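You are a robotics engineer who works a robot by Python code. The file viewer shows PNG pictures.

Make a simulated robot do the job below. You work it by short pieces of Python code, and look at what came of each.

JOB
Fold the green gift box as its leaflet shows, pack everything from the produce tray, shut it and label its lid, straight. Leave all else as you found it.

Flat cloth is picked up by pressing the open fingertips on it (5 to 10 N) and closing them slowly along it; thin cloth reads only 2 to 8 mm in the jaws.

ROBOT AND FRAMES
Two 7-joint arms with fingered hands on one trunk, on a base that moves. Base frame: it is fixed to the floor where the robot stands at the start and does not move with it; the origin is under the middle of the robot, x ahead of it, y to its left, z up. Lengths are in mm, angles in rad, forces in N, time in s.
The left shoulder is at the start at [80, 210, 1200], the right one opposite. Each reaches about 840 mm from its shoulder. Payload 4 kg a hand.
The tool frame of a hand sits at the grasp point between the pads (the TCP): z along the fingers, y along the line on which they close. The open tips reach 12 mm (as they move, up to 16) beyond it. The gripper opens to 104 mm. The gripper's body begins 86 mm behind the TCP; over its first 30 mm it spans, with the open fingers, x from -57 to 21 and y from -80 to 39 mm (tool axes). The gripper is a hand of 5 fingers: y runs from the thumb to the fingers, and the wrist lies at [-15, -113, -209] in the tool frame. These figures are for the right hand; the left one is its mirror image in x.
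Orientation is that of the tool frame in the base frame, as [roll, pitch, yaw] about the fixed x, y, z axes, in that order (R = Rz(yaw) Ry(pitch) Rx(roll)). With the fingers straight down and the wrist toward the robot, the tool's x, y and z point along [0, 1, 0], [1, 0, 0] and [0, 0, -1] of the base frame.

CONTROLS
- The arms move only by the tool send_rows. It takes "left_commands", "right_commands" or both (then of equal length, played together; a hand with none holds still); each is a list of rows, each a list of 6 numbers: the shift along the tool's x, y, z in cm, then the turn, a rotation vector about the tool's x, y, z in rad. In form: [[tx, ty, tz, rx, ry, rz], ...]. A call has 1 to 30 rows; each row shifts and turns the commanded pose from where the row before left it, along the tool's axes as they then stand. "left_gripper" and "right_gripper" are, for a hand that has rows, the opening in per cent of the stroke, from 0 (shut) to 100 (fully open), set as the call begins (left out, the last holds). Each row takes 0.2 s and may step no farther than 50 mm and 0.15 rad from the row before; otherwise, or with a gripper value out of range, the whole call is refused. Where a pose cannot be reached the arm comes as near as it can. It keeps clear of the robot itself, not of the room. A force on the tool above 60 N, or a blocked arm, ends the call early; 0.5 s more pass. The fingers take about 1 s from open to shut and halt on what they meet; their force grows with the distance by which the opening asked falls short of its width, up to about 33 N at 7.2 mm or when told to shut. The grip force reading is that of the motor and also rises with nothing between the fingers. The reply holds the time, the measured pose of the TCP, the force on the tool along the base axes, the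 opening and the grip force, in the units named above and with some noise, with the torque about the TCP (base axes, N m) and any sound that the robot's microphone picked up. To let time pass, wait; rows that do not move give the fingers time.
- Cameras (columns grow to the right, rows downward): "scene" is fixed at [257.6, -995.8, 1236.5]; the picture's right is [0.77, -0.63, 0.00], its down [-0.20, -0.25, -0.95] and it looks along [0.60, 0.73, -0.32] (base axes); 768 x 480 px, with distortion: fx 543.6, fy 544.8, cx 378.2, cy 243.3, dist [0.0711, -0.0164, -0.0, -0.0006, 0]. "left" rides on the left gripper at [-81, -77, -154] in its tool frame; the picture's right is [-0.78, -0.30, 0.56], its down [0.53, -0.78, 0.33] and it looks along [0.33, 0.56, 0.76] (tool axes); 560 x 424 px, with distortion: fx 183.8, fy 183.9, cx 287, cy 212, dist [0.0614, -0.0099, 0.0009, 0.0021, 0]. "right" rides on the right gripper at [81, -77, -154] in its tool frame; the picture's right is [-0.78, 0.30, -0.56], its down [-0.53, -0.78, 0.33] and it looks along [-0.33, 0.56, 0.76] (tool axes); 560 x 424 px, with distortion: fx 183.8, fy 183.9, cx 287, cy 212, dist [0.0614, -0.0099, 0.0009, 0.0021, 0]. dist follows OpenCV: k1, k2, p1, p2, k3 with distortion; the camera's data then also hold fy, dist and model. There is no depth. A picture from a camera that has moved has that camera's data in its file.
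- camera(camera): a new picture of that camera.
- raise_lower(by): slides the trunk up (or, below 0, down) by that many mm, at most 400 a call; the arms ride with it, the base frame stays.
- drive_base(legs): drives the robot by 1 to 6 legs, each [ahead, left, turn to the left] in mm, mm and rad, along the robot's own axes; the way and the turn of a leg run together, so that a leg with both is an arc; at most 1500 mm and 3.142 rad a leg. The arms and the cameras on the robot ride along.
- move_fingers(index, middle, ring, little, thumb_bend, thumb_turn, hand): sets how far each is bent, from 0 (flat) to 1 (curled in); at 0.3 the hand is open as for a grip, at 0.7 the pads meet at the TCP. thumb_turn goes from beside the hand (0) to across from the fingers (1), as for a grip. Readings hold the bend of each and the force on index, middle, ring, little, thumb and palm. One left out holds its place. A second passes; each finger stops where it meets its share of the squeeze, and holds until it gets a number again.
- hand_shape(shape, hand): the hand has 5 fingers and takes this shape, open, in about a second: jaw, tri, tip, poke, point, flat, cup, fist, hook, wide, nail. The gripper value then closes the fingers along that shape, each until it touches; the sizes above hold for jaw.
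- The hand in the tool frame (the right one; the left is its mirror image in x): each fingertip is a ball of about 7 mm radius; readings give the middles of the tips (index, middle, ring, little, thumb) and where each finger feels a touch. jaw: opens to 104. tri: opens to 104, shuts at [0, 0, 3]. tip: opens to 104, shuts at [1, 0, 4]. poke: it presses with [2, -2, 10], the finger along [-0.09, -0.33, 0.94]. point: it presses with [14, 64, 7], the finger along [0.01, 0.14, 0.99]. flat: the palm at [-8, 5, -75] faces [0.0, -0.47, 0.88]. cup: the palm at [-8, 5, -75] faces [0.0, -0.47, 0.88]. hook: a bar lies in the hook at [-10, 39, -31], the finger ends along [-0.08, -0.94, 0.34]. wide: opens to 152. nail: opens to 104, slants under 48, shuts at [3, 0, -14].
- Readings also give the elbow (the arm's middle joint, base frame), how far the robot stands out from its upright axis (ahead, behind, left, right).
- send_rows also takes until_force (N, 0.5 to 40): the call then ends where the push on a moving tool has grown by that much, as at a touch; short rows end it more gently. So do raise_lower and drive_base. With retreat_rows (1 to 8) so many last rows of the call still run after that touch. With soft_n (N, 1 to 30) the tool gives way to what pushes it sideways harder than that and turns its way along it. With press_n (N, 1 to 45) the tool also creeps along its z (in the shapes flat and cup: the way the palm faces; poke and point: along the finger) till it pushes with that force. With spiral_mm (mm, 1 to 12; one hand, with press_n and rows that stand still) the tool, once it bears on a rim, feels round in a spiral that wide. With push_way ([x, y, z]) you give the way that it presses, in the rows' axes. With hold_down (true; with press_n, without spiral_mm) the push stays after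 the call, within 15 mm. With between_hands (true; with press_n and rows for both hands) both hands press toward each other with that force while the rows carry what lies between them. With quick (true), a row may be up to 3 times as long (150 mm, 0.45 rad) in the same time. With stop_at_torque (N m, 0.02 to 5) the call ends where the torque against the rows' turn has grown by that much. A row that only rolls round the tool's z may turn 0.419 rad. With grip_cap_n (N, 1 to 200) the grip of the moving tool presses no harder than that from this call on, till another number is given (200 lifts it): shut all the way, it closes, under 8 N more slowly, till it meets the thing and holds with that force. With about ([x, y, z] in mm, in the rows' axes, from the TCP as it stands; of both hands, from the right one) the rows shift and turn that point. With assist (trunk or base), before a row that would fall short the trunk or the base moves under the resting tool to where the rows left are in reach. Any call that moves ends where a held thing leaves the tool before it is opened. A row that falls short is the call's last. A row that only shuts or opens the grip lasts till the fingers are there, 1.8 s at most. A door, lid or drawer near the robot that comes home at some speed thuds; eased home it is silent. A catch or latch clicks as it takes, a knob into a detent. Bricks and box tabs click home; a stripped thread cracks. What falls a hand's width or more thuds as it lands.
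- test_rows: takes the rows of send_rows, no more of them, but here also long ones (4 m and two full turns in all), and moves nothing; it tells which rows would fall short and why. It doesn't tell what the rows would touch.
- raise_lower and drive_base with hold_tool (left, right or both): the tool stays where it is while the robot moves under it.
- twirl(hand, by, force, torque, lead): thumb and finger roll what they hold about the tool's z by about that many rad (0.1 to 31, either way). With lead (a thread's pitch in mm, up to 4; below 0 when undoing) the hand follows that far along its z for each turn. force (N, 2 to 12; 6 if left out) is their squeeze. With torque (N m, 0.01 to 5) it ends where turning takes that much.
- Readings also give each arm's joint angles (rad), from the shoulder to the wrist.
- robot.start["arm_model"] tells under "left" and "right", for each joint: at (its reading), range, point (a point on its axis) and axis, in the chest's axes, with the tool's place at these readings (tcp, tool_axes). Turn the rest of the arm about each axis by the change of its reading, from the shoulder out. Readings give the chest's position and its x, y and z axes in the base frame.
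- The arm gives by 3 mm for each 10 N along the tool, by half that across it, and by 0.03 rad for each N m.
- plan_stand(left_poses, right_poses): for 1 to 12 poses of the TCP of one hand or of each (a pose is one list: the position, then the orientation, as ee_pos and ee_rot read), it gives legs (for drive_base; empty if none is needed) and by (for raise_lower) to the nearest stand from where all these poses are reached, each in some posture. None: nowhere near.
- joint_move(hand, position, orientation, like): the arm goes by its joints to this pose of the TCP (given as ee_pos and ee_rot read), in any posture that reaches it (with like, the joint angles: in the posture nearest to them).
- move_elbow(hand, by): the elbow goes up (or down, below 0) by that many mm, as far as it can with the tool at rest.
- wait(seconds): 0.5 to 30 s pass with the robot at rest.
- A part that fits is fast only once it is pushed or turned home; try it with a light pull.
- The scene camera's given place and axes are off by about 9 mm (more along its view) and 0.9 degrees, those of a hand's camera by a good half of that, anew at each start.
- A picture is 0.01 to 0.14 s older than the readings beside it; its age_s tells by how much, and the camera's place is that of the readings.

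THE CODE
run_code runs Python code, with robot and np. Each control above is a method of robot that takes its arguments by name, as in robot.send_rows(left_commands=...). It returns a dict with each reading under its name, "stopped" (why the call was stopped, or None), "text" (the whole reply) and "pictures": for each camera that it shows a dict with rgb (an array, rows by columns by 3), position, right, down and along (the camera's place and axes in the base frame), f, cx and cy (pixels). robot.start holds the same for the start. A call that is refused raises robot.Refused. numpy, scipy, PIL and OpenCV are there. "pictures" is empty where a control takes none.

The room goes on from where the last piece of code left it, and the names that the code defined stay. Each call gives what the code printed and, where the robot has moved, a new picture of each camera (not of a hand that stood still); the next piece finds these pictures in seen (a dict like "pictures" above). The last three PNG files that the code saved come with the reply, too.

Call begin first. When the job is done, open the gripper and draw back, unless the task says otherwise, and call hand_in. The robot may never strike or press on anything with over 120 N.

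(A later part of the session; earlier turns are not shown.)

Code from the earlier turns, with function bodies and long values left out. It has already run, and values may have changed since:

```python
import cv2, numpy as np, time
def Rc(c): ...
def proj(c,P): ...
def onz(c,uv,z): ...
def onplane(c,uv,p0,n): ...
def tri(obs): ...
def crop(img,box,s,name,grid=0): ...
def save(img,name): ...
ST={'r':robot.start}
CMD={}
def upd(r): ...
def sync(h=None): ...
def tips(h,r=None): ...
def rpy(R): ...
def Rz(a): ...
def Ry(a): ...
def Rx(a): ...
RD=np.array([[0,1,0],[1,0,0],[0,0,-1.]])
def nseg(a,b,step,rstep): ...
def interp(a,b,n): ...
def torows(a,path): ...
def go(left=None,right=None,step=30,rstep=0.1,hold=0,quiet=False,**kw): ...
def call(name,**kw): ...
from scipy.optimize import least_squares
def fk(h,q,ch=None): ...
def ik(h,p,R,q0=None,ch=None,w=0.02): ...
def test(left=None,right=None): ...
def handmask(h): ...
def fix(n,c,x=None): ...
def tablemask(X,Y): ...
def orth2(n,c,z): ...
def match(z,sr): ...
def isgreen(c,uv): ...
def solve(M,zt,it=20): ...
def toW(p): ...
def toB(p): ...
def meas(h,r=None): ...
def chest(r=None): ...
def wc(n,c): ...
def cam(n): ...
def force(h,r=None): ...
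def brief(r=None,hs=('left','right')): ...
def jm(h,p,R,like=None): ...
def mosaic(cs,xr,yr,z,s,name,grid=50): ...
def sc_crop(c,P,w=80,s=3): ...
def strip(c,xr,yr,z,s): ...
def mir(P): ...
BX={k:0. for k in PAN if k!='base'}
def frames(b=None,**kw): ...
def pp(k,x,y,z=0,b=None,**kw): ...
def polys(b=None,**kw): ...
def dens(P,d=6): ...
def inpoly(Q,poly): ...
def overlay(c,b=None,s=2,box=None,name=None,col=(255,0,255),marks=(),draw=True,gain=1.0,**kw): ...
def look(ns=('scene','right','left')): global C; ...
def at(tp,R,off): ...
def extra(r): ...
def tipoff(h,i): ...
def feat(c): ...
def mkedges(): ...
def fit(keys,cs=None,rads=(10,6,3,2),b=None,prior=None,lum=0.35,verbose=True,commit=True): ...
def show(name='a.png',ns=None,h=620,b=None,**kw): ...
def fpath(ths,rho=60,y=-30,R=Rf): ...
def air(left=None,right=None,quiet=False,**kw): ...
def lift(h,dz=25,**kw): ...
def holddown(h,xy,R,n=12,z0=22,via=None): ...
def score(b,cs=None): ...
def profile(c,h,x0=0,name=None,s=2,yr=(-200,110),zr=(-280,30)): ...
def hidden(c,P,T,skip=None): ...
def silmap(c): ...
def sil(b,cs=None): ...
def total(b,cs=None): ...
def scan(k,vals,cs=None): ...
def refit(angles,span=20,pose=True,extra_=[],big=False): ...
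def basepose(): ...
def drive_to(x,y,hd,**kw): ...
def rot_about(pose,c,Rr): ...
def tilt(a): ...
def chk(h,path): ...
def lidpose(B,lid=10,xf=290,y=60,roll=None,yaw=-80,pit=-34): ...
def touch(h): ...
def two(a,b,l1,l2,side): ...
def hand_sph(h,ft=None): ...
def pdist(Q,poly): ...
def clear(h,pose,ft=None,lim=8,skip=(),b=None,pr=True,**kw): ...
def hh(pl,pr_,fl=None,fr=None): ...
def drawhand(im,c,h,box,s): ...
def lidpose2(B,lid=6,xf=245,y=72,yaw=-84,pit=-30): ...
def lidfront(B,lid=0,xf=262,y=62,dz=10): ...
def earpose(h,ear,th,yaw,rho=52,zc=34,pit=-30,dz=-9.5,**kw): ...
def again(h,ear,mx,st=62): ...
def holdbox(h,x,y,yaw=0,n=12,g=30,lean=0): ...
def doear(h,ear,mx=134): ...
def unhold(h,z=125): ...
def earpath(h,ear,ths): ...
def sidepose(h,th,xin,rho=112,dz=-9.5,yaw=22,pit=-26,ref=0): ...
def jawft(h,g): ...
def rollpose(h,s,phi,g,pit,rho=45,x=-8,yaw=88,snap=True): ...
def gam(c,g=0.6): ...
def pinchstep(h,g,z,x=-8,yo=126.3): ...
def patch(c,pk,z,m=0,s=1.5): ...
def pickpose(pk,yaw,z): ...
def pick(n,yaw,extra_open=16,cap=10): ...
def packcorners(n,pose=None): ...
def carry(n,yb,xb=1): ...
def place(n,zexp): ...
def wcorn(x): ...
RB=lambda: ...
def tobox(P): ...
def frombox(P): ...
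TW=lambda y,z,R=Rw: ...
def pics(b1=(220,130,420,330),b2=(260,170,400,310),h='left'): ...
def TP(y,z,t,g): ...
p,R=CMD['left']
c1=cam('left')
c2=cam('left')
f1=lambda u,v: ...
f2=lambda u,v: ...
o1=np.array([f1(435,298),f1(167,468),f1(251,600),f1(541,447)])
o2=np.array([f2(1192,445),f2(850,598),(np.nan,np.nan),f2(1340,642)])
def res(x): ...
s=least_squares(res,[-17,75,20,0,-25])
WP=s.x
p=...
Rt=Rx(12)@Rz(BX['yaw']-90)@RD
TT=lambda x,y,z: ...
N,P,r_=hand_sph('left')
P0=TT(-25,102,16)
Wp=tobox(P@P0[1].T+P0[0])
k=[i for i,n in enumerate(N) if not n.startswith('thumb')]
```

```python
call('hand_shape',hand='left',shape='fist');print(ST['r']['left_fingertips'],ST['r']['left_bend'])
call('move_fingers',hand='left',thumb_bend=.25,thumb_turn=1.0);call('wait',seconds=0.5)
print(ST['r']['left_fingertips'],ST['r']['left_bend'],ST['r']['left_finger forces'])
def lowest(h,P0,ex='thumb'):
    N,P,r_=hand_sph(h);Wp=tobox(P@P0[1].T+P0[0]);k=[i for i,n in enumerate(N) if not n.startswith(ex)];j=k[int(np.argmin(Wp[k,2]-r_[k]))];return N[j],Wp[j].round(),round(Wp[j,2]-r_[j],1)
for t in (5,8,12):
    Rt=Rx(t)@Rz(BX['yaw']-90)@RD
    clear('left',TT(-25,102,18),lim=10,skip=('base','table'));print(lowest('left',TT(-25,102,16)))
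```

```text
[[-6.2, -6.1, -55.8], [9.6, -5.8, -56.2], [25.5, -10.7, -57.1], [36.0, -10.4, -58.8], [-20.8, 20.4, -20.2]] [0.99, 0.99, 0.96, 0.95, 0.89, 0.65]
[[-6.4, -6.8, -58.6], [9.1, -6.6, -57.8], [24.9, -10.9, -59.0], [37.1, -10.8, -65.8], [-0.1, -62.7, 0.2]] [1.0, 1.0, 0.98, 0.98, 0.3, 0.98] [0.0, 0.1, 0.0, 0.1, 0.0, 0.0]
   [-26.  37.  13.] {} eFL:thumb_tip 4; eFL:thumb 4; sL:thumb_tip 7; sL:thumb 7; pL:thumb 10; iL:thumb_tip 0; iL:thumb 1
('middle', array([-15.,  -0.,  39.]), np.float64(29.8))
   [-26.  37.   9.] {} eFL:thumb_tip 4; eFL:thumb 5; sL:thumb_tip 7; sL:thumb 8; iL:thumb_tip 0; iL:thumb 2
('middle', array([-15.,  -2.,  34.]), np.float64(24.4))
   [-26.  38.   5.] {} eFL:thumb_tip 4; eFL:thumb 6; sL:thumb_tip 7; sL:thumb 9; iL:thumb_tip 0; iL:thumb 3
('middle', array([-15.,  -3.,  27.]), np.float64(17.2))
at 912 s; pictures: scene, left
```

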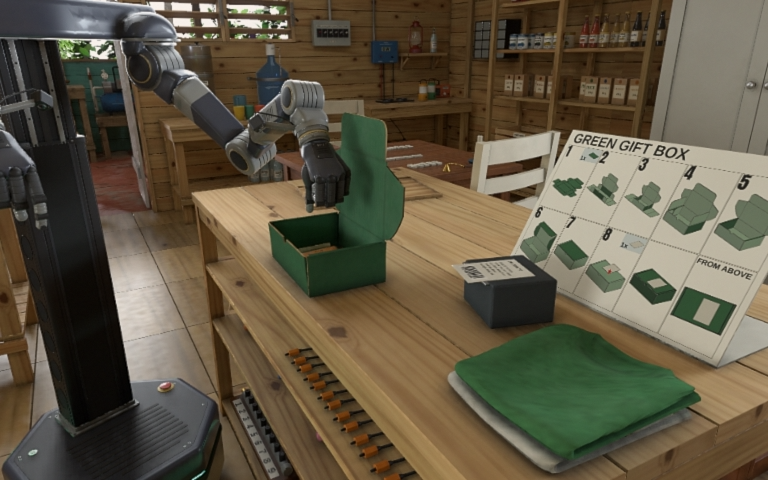

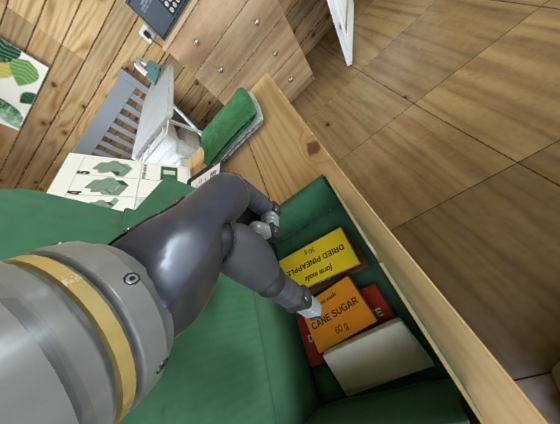

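```python
Rt=Rx(4)@Rz(BX['yaw']-90)@RD
air(left=[TT(-22,96,125),TT(-22,98,60),TT(-22,100.5,28)],step=15,hold=3);touch('left');print(tobox(tips('left'))[4])
r=go(left=TT(-22,102.5,12),step=1.5,until_force=2);touch('left');print(tobox(tips('left'))[4])
p,R=CMD['left']
go(left=(p+[0,-10,0],R),step=1.5,hold=2,press_n=2.5,push_way=list(R.T@[0,0,-1.]));touch('left');print(tobox(tips('left'))[4])
pics()
```

```text
!! off/contact left [ 0.88  2.49 -0.63]
  L [-22.2  37.5  23.2] F [-0.1  0.2  0.2] w 62.8 ff [0.1, 0.1, 0.1, 0.1, 0.7, 0.1]  err [ 0.9  2.5 -0.6]
   left_touch: [-, -, -, -, [1.8, -50.9, 9.4]]
[-19.61  94.3   25.56]
   >> STOP:stopped in row 6 (left hand): the force on the tool changed by as much as was asked; the commanded pose now li
  L [-22.1  41.   18.5] F [-0.   1.1  2.1] w 63.7 ff [0.0, 0.2, 0.1, 0.1, 1.7, 0.1]  err [0. 0. 0.]
   left_touch: [-, -, -, -, [-9.8, -53.1, 8.5]]
[-31.25  98.62  20.95]
  L [-22.5  31.2  19. ] F [0.2 1.5 2.4] w 64.8 ff [0.0, 0.0, 0.0, 0.0, 2.9, 0.0]  err [0. 0. 0.]
   left_touch: [-, -, -, -, [-10.1, -55.3, 5.9]]
[-31.37  93.13  21.58]
at 920 s; pictures: scene, left, a.png
```

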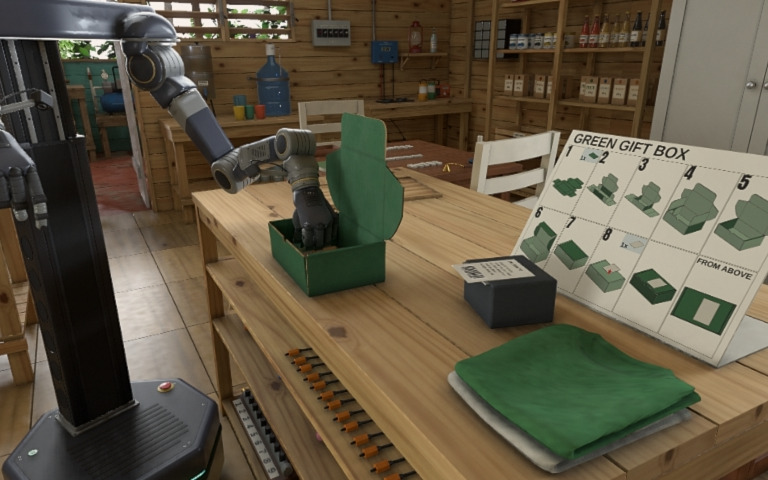

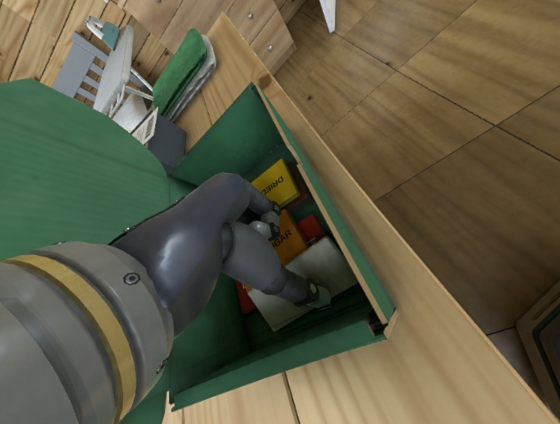

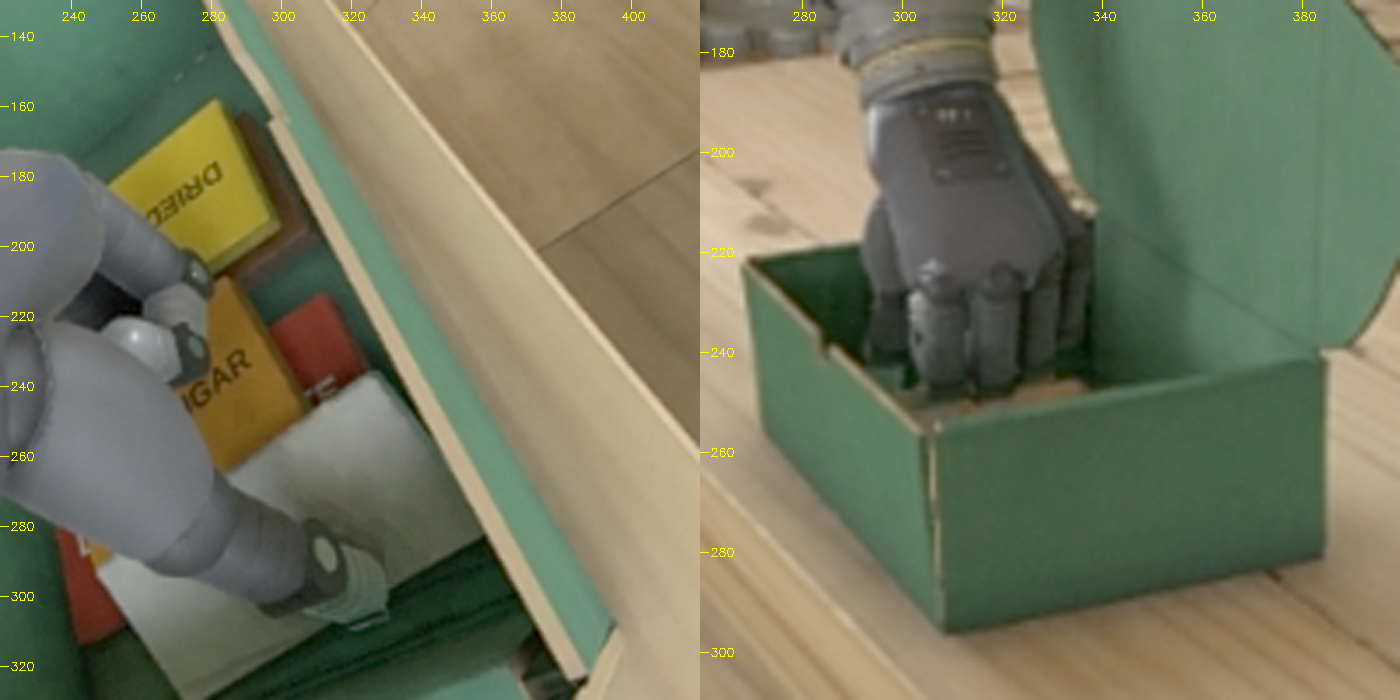

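```python
print(ST['r']['left_bend'],tipoff('left',4))
lift('left',25);call('wait',seconds=1.0);print(ST['r']['left_bend'],tipoff('left',4))
p,R=CMD['left'];air(left=(p+[0,-25,50],R),hold=3)
c1=cam('left');C={'left':c1,'scene':cam('scene')}
b2=fit(['y','yaw'],rads=(5,3,2),commit=False)
save(crop(gam(c1),(260,190,440,370),5,None,20),'a.png')
```

```text
[1.0, 1.0, 0.98, 0.98, 0.34, 0.95] [-10.2 -59.    1.9]
[1.0, 1.0, 0.98, 0.98, 0.33, 0.94] [-11.4 -54.9   3.3]
  L [-22.5   7.   93.5] F [ 0.2 -0.2  0.5] w 63.3 ff [0.0, 0.0, 0.1, 0.0, 0.1, 0.0]  err [0.6 0.1 1. ]
fit y=-2.0(0.2) yaw=-0.4(0.1) inl 577 / 781
at 922 s; pictures: scene, left, a.png
```

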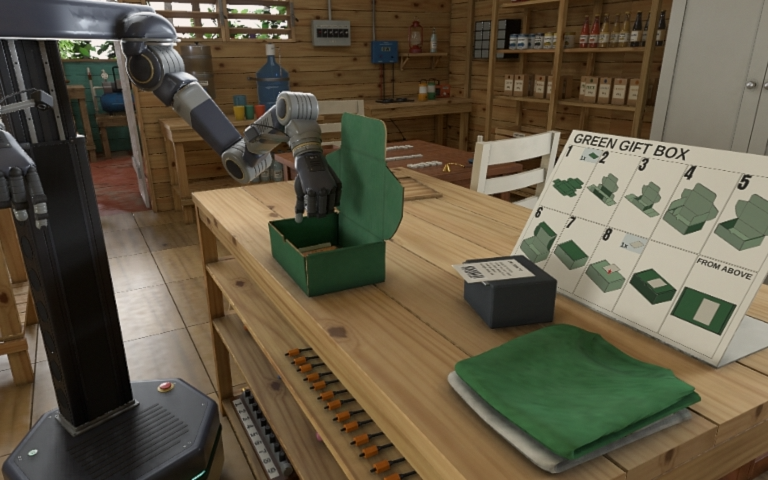

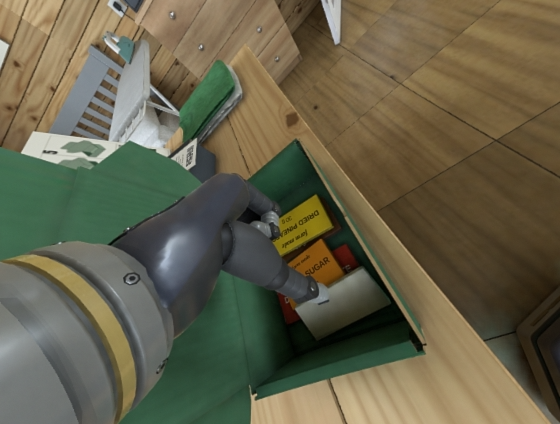

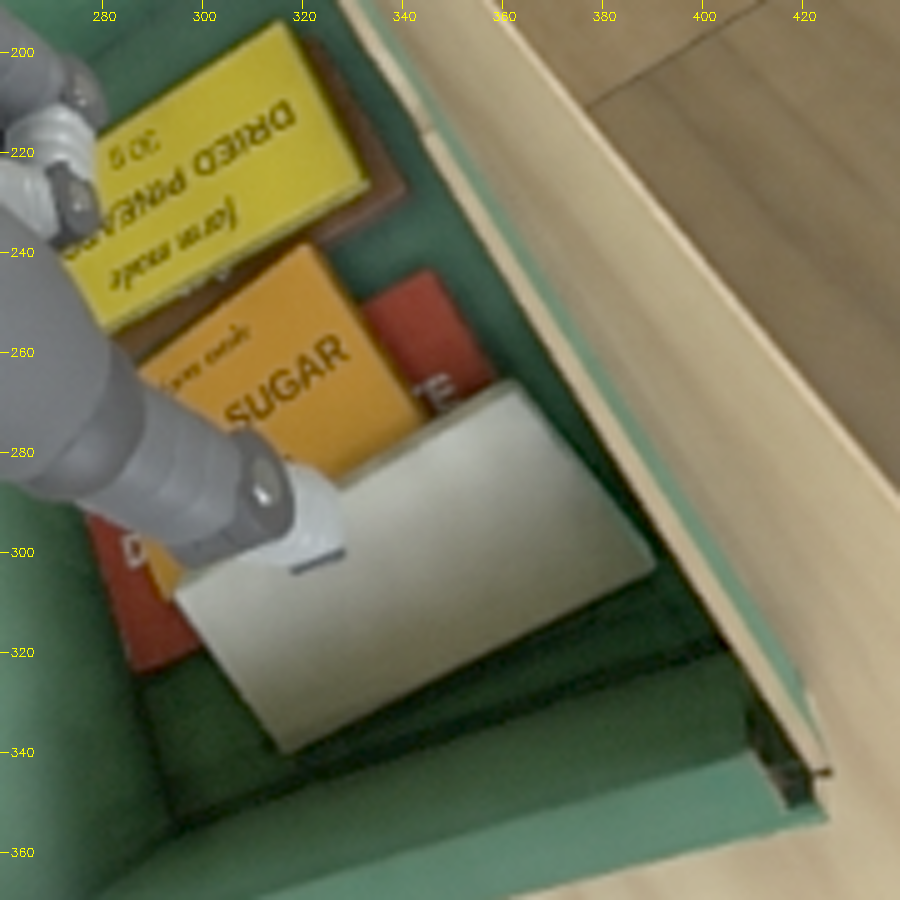

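```python
BX.update(b2)
f1=lambda u,v:(260+u/5-.5,190+v/5-.5)
o1=np.array([f1(517,392),f1(174,598),f1(284,754),f1(659,566)])
s=least_squares(lambda x:np.r_[(proj(c1,wcorn(x))-o1).ravel(),(wcorn(x)[2,2]-10.5)*1.0],WP);print(s.x,np.abs(s.fun).max());WP=s.x;print(tobox(wcorn(WP)))
print(tobox(onz(c1,np.array([f1(170,828),f1(725,640)]),3)))
call('move_fingers',hand='left',thumb_bend=.25,thumb_turn=1.0);
for i in range(3):
    call('wait',seconds=1);print(ST['r']['left_bend'],tipoff('left',4))
```

```text
[-16.33  76.3   22.     4.45 -30.67] 0.6221895425978801
[[-63.49  54.67  33.48]
 [ 35.55  63.12  33.48]
 [ 32.26 101.68  10.53]
 [-66.78  93.23  10.53]]
[[ 76.42 108.06   3.  ]
 [-69.52 108.81   3.  ]]
[1.0, 1.0, 0.98, 0.98, 0.33, 0.98] [ -1.1 -62.2   0.3]
[1.0, 1.0, 0.98, 0.98, 0.33, 0.98] [ -1.1 -62.2   0.3]
[1.0, 1.0, 0.98, 0.98, 0.33, 0.98] [ -1.1 -62.2   0.3]
at 926 s; pictures: scene, left
```

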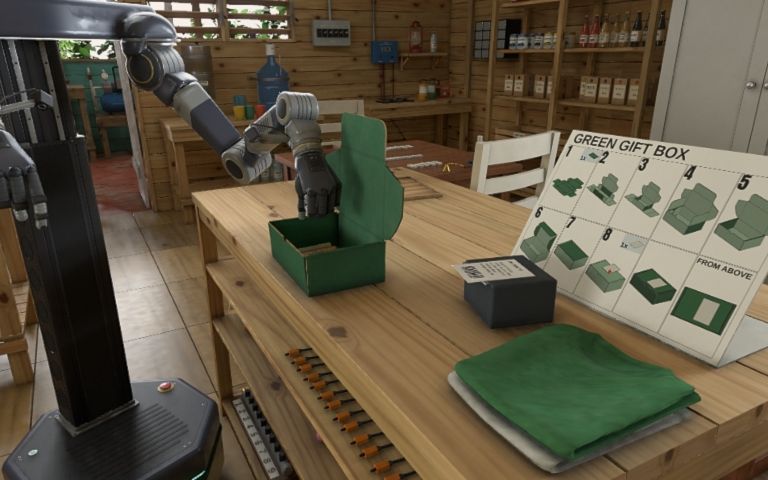

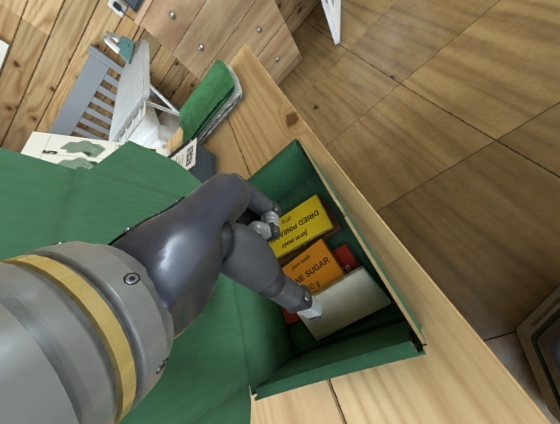

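```python
Rt=Rx(8)@Rz(BX['yaw']-90)@RD
off=tipoff('left',4);TT=lambda x,y,z: at(frombox([x,y,z]),Rt,off)
air(left=[TT(-28,85,85),TT(-28,92,45),TT(-28,97,32)],step=10,hold=3);print(tobox(tips('left'))[4],tipoff('left',4))
go(left=TT(-28,102,25),step=2,hold=2);touch('left');print(tobox(tips('left'))[4],tipoff('left',4))
r=go(left=TT(-28,102,12),step=1.5,until_force=2);touch('left');print(tobox(tips('left'))[4],tipoff('left',4))
pics()
```

```text
L [-28.5  33.8  22.7] F [-0.6  0.2 -1.4] w 66.7 ff [0.0, 0.0, 0.0, 0.0, 0.1, 0.1]  err [-0.5  0.3 -0.9]
[-28.54  97.22  31.25] [ -1.1 -62.2   0.3]
  L [-27.1  39.   16.9] F [ 0.1 -0.1  0.1] w 64.8 ff [0.1, 0.0, 0.0, 0.1, 0.0, 0.0]  err [0.8 0.4 0.3]
[-17.02  97.78  25.44] [  9.1 -57.6  -0.4]
   >> STOP:stopped in row 7 (left hand): the force on the tool changed by as much as was asked; the commanded pose now li
  L [-27.5  41.3   8.4] F [ 0.3 -0.1  0.6] w 64.9 ff [0.0, 0.0, 0.1, 0.0, 0.7, 0.0]  err [0. 0. 0.]
   left_touch: [-, -, -, -, [1.0, -55.2, 4.1]]
[-26.02 102.41  15.97] [  0.4 -59.8   1. ]
at 933 s; pictures: scene, left, a.png
```

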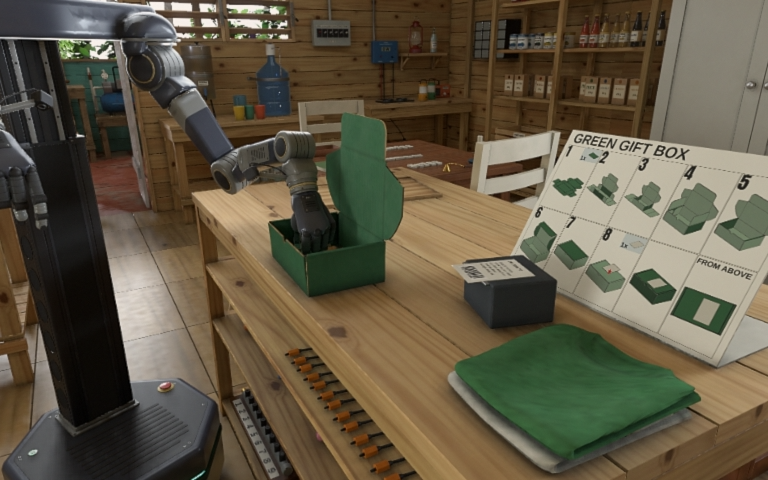

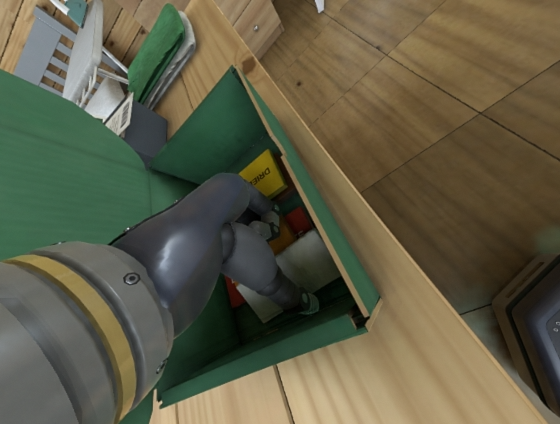

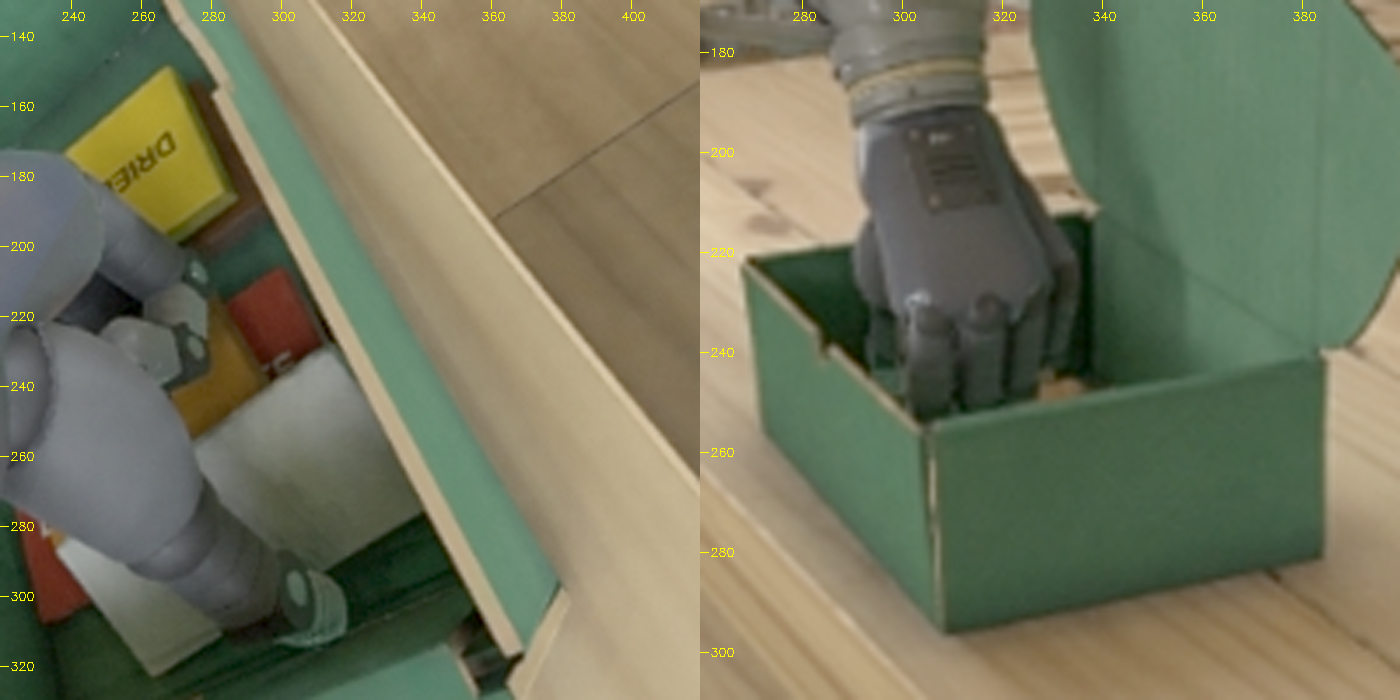

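```python
p,R=CMD['left']
r=go(left=[(p+[1,-4,-2.5],R),(p+[4,-9,-3.5],R)],step=1.5,hold=1,until_force=4);touch('left');print(tobox(tips('left'))[4],tipoff('left',4))
if not r.get('stopped'):
    r=go(left=[(p+[9,-22,-3.5],R)],step=1.5,hold=2,until_force=4);touch('left');print(tobox(tips('left'))[4],tipoff('left',4))
p,R=CMD['left']
go(left=[(p+[0,3,6],R),(p+[0,0,45],R),(np.array([-22,5,105.]),Rz(-90)@RD)],step=8,hold=3)
c1=cam('left');save(crop(gam(c1),(260,190,440,370),5,None,20),'a.png')
```

```text
L [-23.5  30.7   5.9] F [-1.3  0.7  1. ] w 65.1 ff [0.0, 0.0, 0.1, 0.0, 1.3, 0.0]  err [-0.  -1.6  1. ]
   left_touch: [-, -, -, -, [-10.4, -54.0, 3.3]]
[-32.67  92.44  13.49] [-10.2 -60.4   1.1]
  L [-19.   17.6   4.9] F [-0.   1.   0.9] w 65.1 ff [0.0, 0.0, 0.0, 0.0, 1.7, 0.0]  err [-0.5 -1.6  0. ]
   left_touch: [-, -, -, -, [-8.3, -54.0, 3.4]]
[-28.06  79.42  12.49] [-10.2 -60.4   1.1]
  L [-22.1   3.7 106.4] F [-0.1  0.3 -0. ] w 64.5 ff [0.0, 0.0, 0.0, 0.0, 0.0, 0.0]  err [-0.1 -1.3  1.4]
at 941 s; pictures: scene, left, a.png
```

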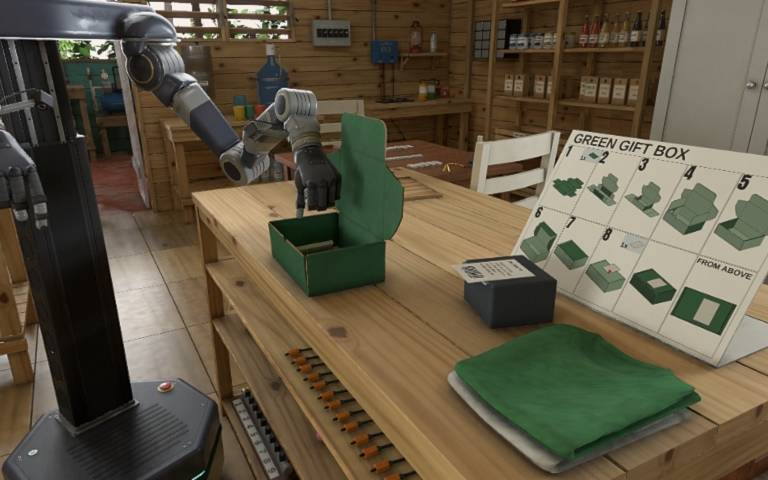

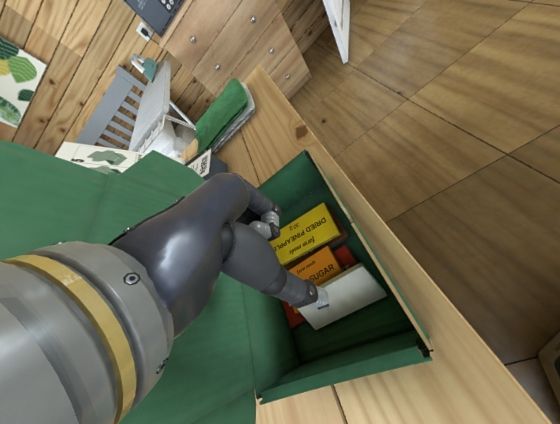

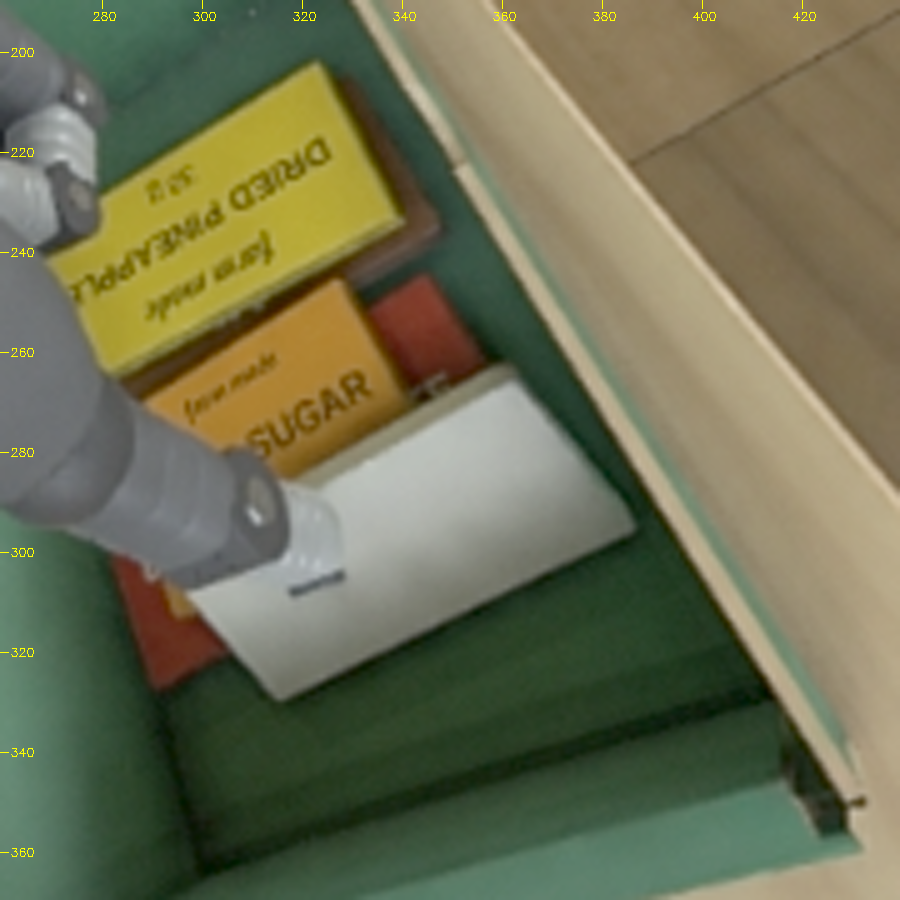

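```python
o1=np.array([f1(518,377),f1(192,598),f1(281,701),f1(637,529)])
s=least_squares(lambda x:np.r_[(proj(c1,wcorn(x))-o1).ravel(),(wcorn(x)[2,2]-9.5)*1.0],WP);print(s.x,np.abs(s.fun).max());WP=s.x;print(tobox(wcorn(WP)))
for nm,z,L in (('choc',12,[(432,273),(157,692)]),('sugar',21,[(342,277),(178,618)]),('pine',20,[(320,60),(398,208),(108,368)]),('coffee',12,[(352,76),(443,228)]),('wallfoot',3,[(200,868),(770,705)])):
    print(nm,tobox(onz(c1,np.array([f1(*a) for a in L]),z)).round(0).tolist())
```

```text
[-16.74  64.52  25.74   4.59 -48.86] 3.6451300799792534
[[-64.15  47.3   42.68]
 [ 34.86  56.    42.68]
 [ 32.27  85.49   8.79]
 [-66.75  76.79   8.79]]
choc [[-53.0, 7.0, 12.0], [68.0, 72.0, 12.0]]
sugar [[-33.0, -0.0, 21.0], [49.0, 59.0, 21.0]]
pine [[-56.0, -64.0, 20.0], [-55.0, -10.0, 20.0], [49.0, -12.0, 20.0]]
coffee [[-61.0, -58.0, 12.0], [-62.0, -2.0, 12.0]]
wallfoot [[75.0, 109.0, 3.0], [-69.0, 113.0, 3.0]]
at 941 s; pictures: none, as the robot has not moved
```

```python
Rt=Rx(2)@Rz(BX['yaw']-90)@RD
off=tipoff('left',4);print(off)
air(left=[TT(0,92,85),TT(0,95,45),TT(0,95,20)],step=10,hold=3);print(tobox(tips('left'))[4],tipoff('left',4),lowest('left',meas('left')))
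r=go(left=TT(0,94,12.5),step=2,hold=1,until_force=3);touch('left');print(tobox(tips('left'))[4],tipoff('left',4),lowest('left',meas('left')))
p,R=CMD['left']
r=go(left=[(p+[0,-34,0],R)],step=2,hold=2,until_force=5);touch('left');print(tobox(tips('left'))[4],tipoff('left',4))
pics()
```

```text
[ -9.  -57.6   2. ]
  L [ 6.6 35.7 20.9] F [0.1 0.1 0.3] w 64.9 ff [0.0, 0.0, 0.0, 0.0, 0.1, 0.1]  err [-1.3  0.4  0.9]
[-1.01 96.73 21.25] [ -8.6 -59.    1.8] ('ring', array([35.,  6., 51.]), np.float64(41.7))
  L [ 6.  33.9 12.8] F [-0.3 -0.7 -0.7] w 64.2 ff [0.0, 0.0, 0.1, 0.1, 0.0, 0.0]  err [-2.  -0.4  0.3]
[-1.54 94.15 13.02] [ -8.5 -58.2   1.9] ('ring', array([35.,  4., 43.]), np.float64(33.6))
  L [ 7.  -0.6 12.3] F [-0.4  1.2  0.6] w 65.5 ff [0.0, 0.0, 0.0, 0.0, 1.5, 0.0]  err [-1.  -0.9 -0.2]
   left_touch: [-, -, -, -, [-8.9, -54.0, 1.9]]
[-0.48 62.1  13.31] [ -8.8 -60.6   1.2]
at 950 s; pictures: scene, left, a.png
```

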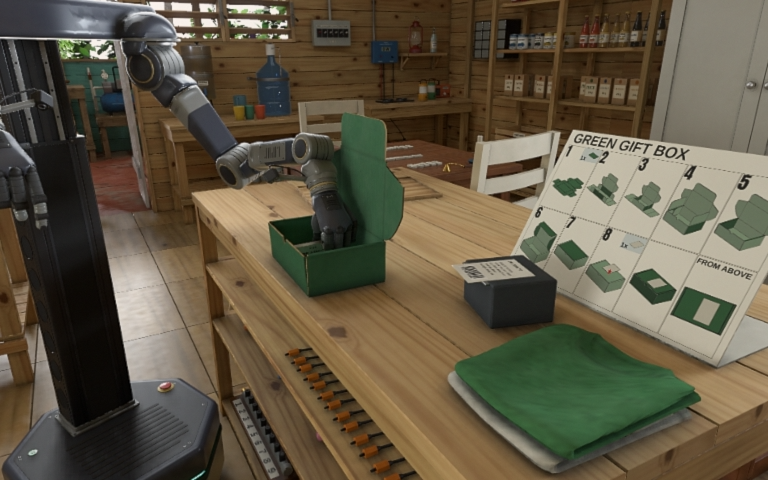

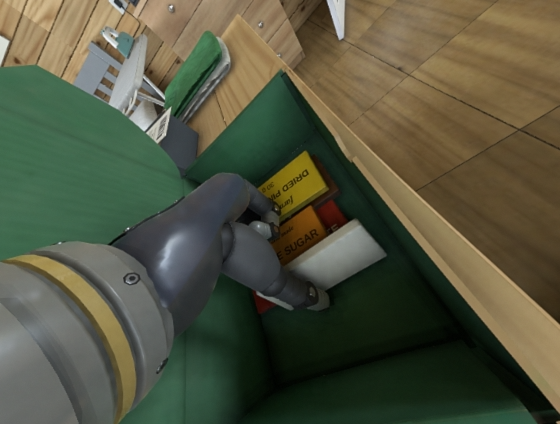

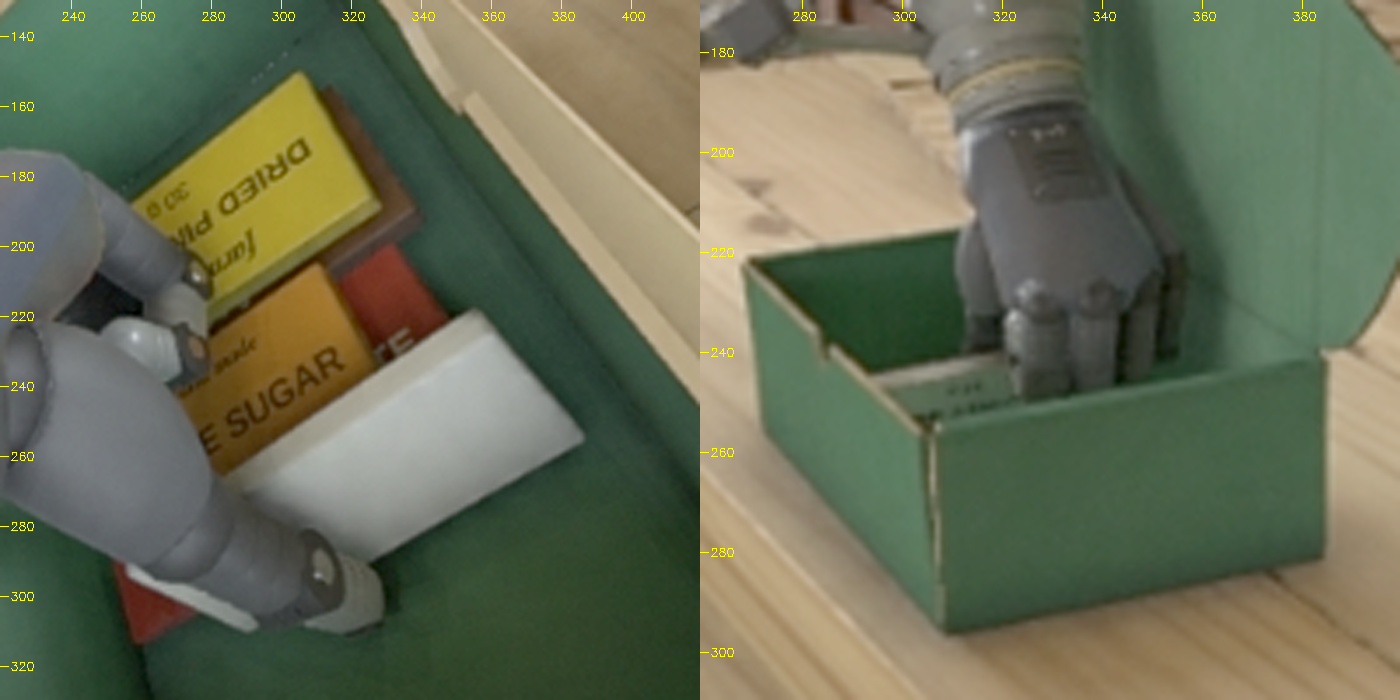

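```python
p,R=CMD['left']
go(left=[(p+[0,8,4],R),(p+[-8,12,50],R),(np.array([-22,-5,115.]),Rz(-90)@RD)],step=10,hold=2)
call('hand_shape',hand='left',shape='jaw');go(left=CMD['left'],hold=5,left_gripper=32,quiet=True)
c1=cam('left')
air(left=(np.array([-22,40,110.]),Rz(-90)@RD),hold=3)
c2=cam('left');cs=cam('scene')
save(np.hstack([crop(gam(c1),(260,190,420,350),4.4,None,20),crop(gam(c2),(240,150,400,310),4.4,None,20)]),'a.png')
```

```text
L [-21.8  -6.6 115.7] F [-0.1  0.  -0.1] w 64.4 ff [0.0, 0.1, 0.0, 0.0, 0.0, 0.0]  err [ 0.2 -1.6  0.7]
  L [-22.4  40.3 110.2] F [-1.  -0.1  0.2] w 31.9 ff [0.0, 0.0, 0.1, 0.0, 0.1, 0.0]  err [-0.4  0.3  0.2]
at 958 s; pictures: scene, left, a.png
```

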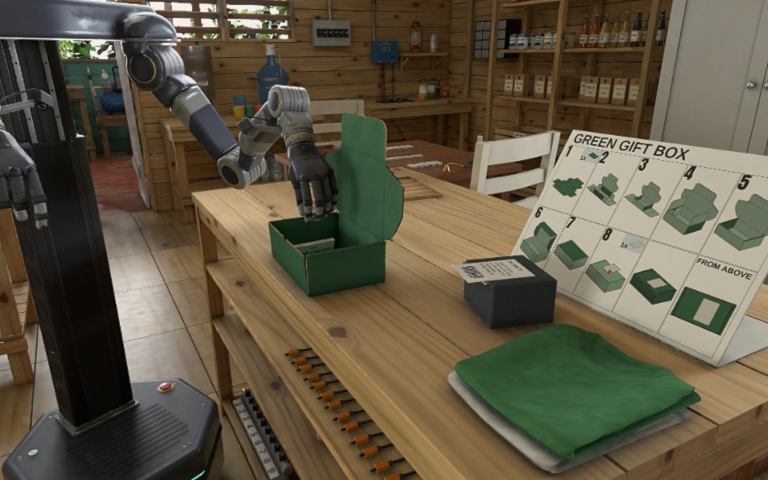

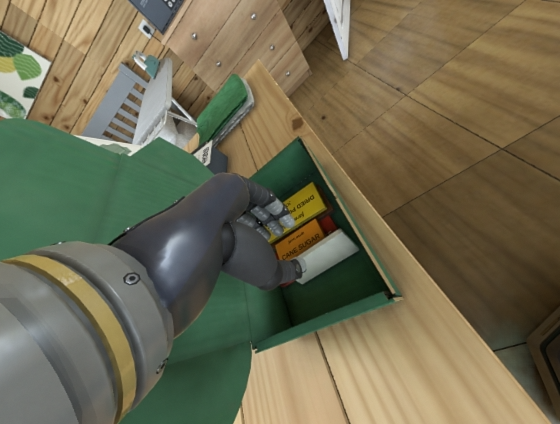

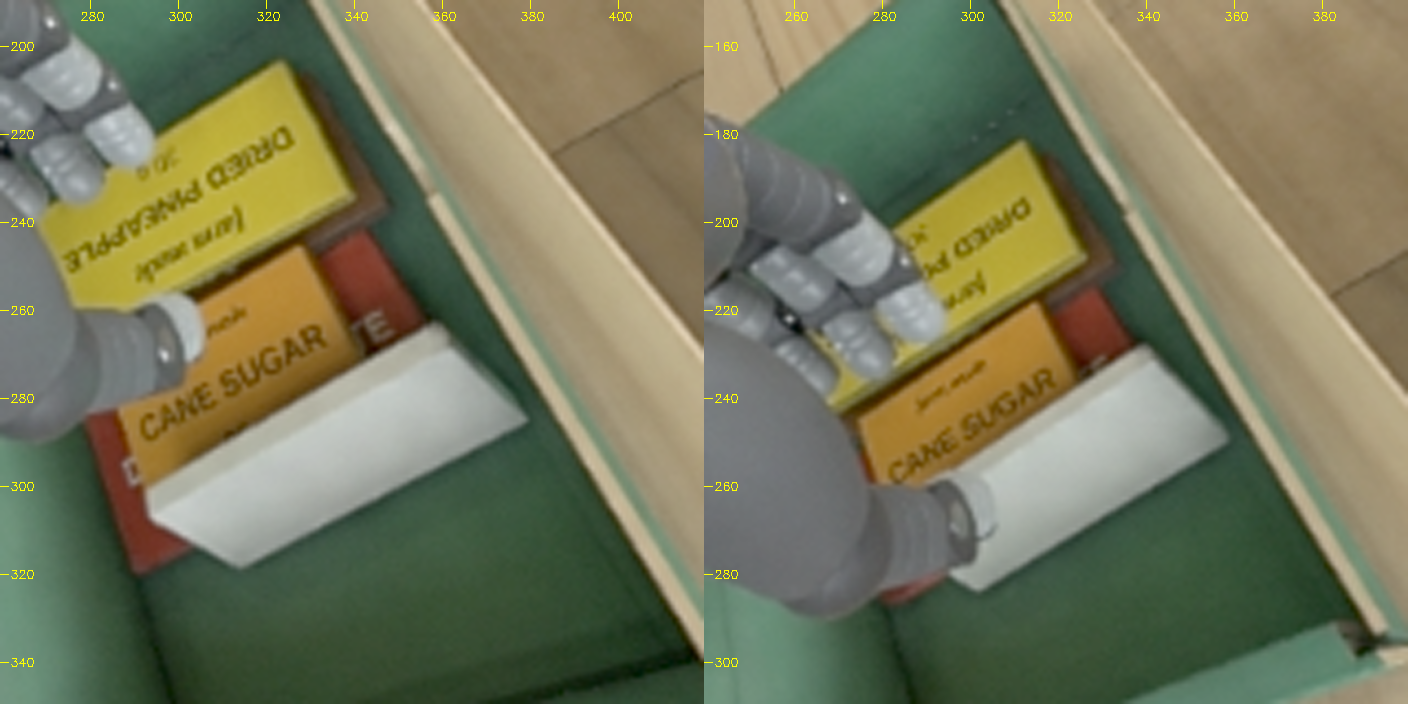

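```python
f1=lambda u,v:(260+u/4.4-.5,190+v/4.4-.5); f2=lambda u,v:(240+(u-704)/4.4-.5,150+v/4.4-.5)
o1=np.array([f1(449,342),f1(153,519),f1(240,569),f1(530,420)]);o2=np.array([f2(1152,358),(np.nan,np.nan),f2(979,592),f2(1231,437)])
s=least_squares(res,[-17,40,25,0,-55]);print(s.x,np.abs(s.fun).max());WP=s.x;print(tobox(wcorn(WP)))
for a,b in (((303,242),(1038,302)),((282,60),(1024,140)),((352,192),(1085,252)),((437,320),(1143,342)),((365,231),(1097,288))):
    p,e=tri([(c1,f1(*a)),(c2,f2(*b))]);print(tobox(p),e)
print(tobox(onz(c1,np.array([f1(135,576),f1(115,408)]),12)))
```

```text
[-15.56  47.74  26.76   4.25 -66.82] 0.9336015148281831
[[-63.44  36.74  47.44]
 [ 35.63  44.86  47.44]
 [ 34.18  62.51   6.07]
 [-64.89  54.4    6.07]]
[-31.29 -15.82  15.32] [1.0, 1.0]
[-55.03 -76.63  20.77] [0.8, 0.8]
[-54.28 -22.3   16.36] [0.4, 0.4]
[-62.66  30.04  44.8 ] [0.8, 0.8]
[-50.69 -11.26   9.52] [0.4, 0.4]
[[68.64 53.22 12.  ]
 [58.21  3.01 12.  ]]
at 958 s; pictures: none, as the robot has not moved
```

```python
Rq=Rz(BX['yaw']+4.5-90)@RD
Q=lambda x,y,z,R=Rq:(frombox([x,y,z]),R)
clear('left',Q(-17,54,35),lim=12,skip=('base','table'))
air(left=[Q(-16,43,80),Q(-16,43,56)],step=12,hold=2)
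r=go(left=Q(-16,43,35),step=3,hold=1,until_force=3);touch('left');print(tobox(tips('left')))
if not r.get('stopped'):
    r=go(left=Q(-16.5,52,35),step=2,hold=2,quiet=True)
    r=go(left=CMD['left'],hold=9,left_gripper=0,grip_cap_n=9);touch('left');print(tobox(tips('left')))
pics()
```

```text
[-18.  52.  35.] {} eFL:thumb 6; sL:thumb 8; pL:thumb 3; iL:thumb 2
  L [-15.8  41.4  55.6] F [-0.  -0.1 -0.3] w 31.9 ff [0.0, 0.0, 0.0, 0.1, 0.0, 0.1]  err [ 1.2  0.3 -0.4]
   >> STOP:stopped in row 8 (left hand): the force on the tool changed by as much as was asked; the commanded pose now li
  L [-14.   41.6  35.1] F [0.3 0.5 1.2] w 32.8 ff [0.6, 0.7, 0.1, 0.1, 0.0, 0.1]  err [0. 0. 0.]
   left_touch: [[-9.9, 24.7, 12.0], [7.1, 22.3, 11.6], -, -, -]
[[-17.59  19.39  31.31]
 [  0.02  19.89  30.3 ]
 [ 16.07  20.89  35.48]
 [ 32.04  20.99  47.26]
 [-14.77  67.83  32.66]]
at 962 s; pictures: scene, left, a.png
```

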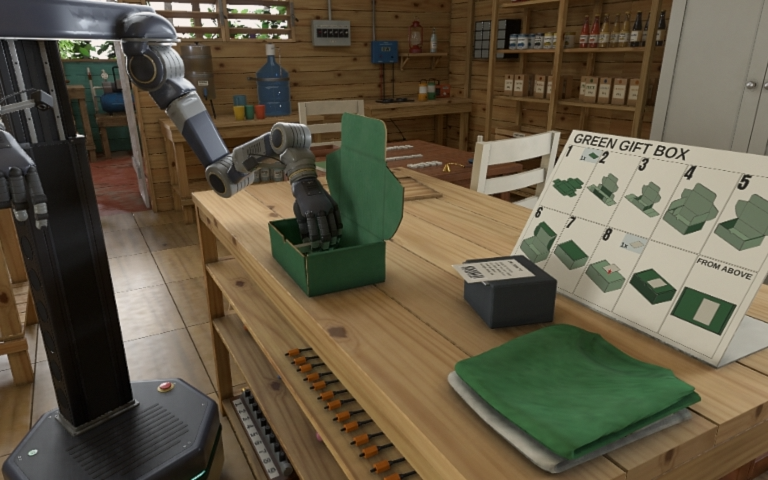

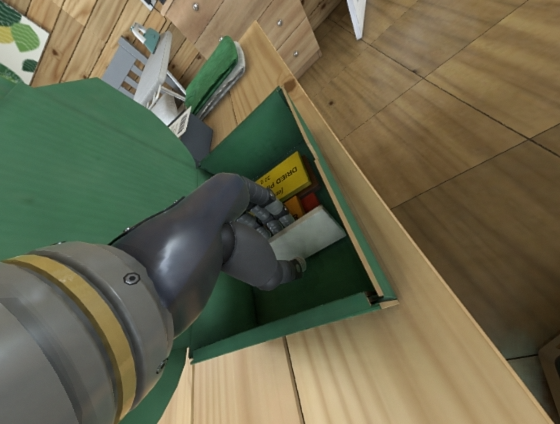

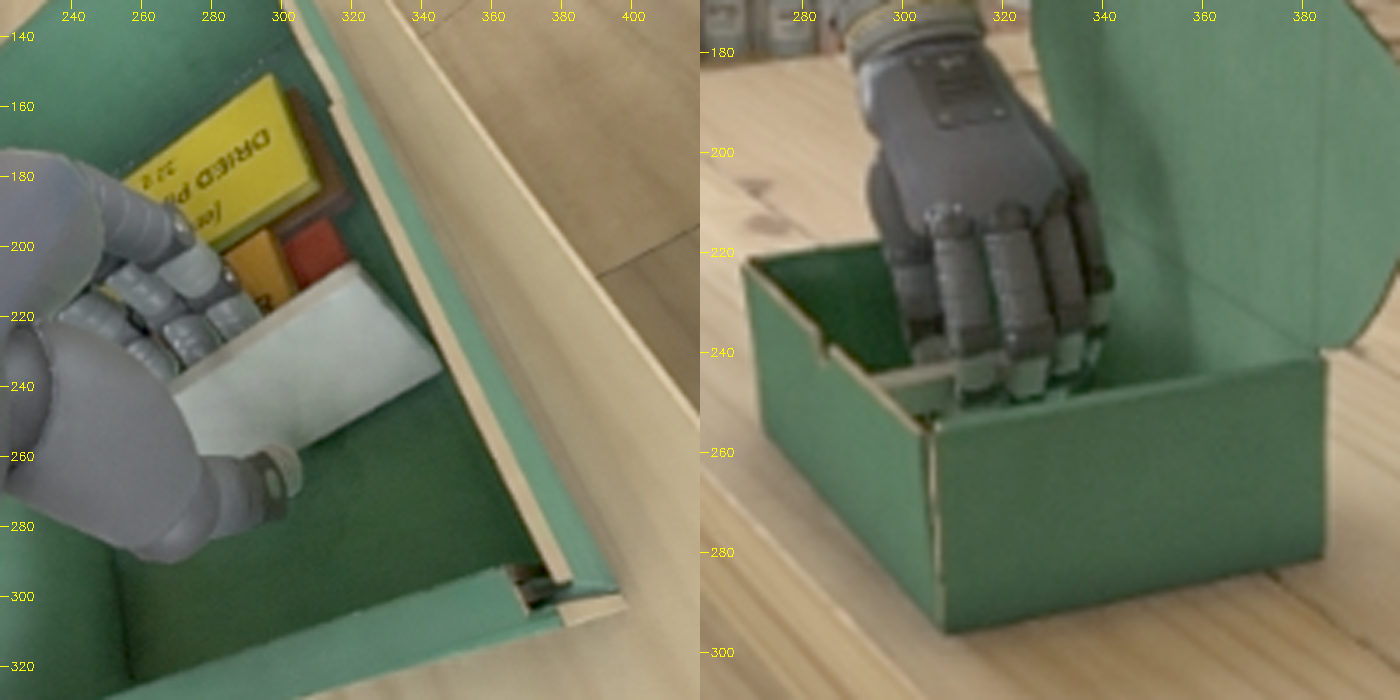

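```python
r=go(left=[Q(-15,43,38),Q(-16,51,38)],step=2,hold=2);touch('left')
r=go(left=CMD['left'],hold=9,left_gripper=0,grip_cap_n=9);touch('left');print(tobox(tips('left')))
pics()
```

```text
L [-16.9  48.8  38.7] F [-0.3 -0.3 -0.1] w 32.8 ff [0.0, 0.0, 0.0, 0.0, 0.1, 0.0]  err [-0.  -0.3  0.7]
  L [-17.   48.8  38.6] F [-0.1  0.4  0. ] w 4.6 ff [4.3, 2.2, 1.3, 0.1, 8.6, 0.0]  err [-0.1 -0.3  0.6]
   left_touch: [[-6.2, 3.8, 3.7], [10.5, 1.9, 2.2], [27.0, 0.9, -0.1], -, [-0.7, -6.0, 3.0]]
[[-21.08  41.01  34.97]
 [ -3.48  42.91  36.05]
 [ 11.99  46.36  38.53]
 [ 27.42  48.4   51.01]
 [-16.96  61.17  35.01]]
at 967 s; pictures: scene, left, a.png
```

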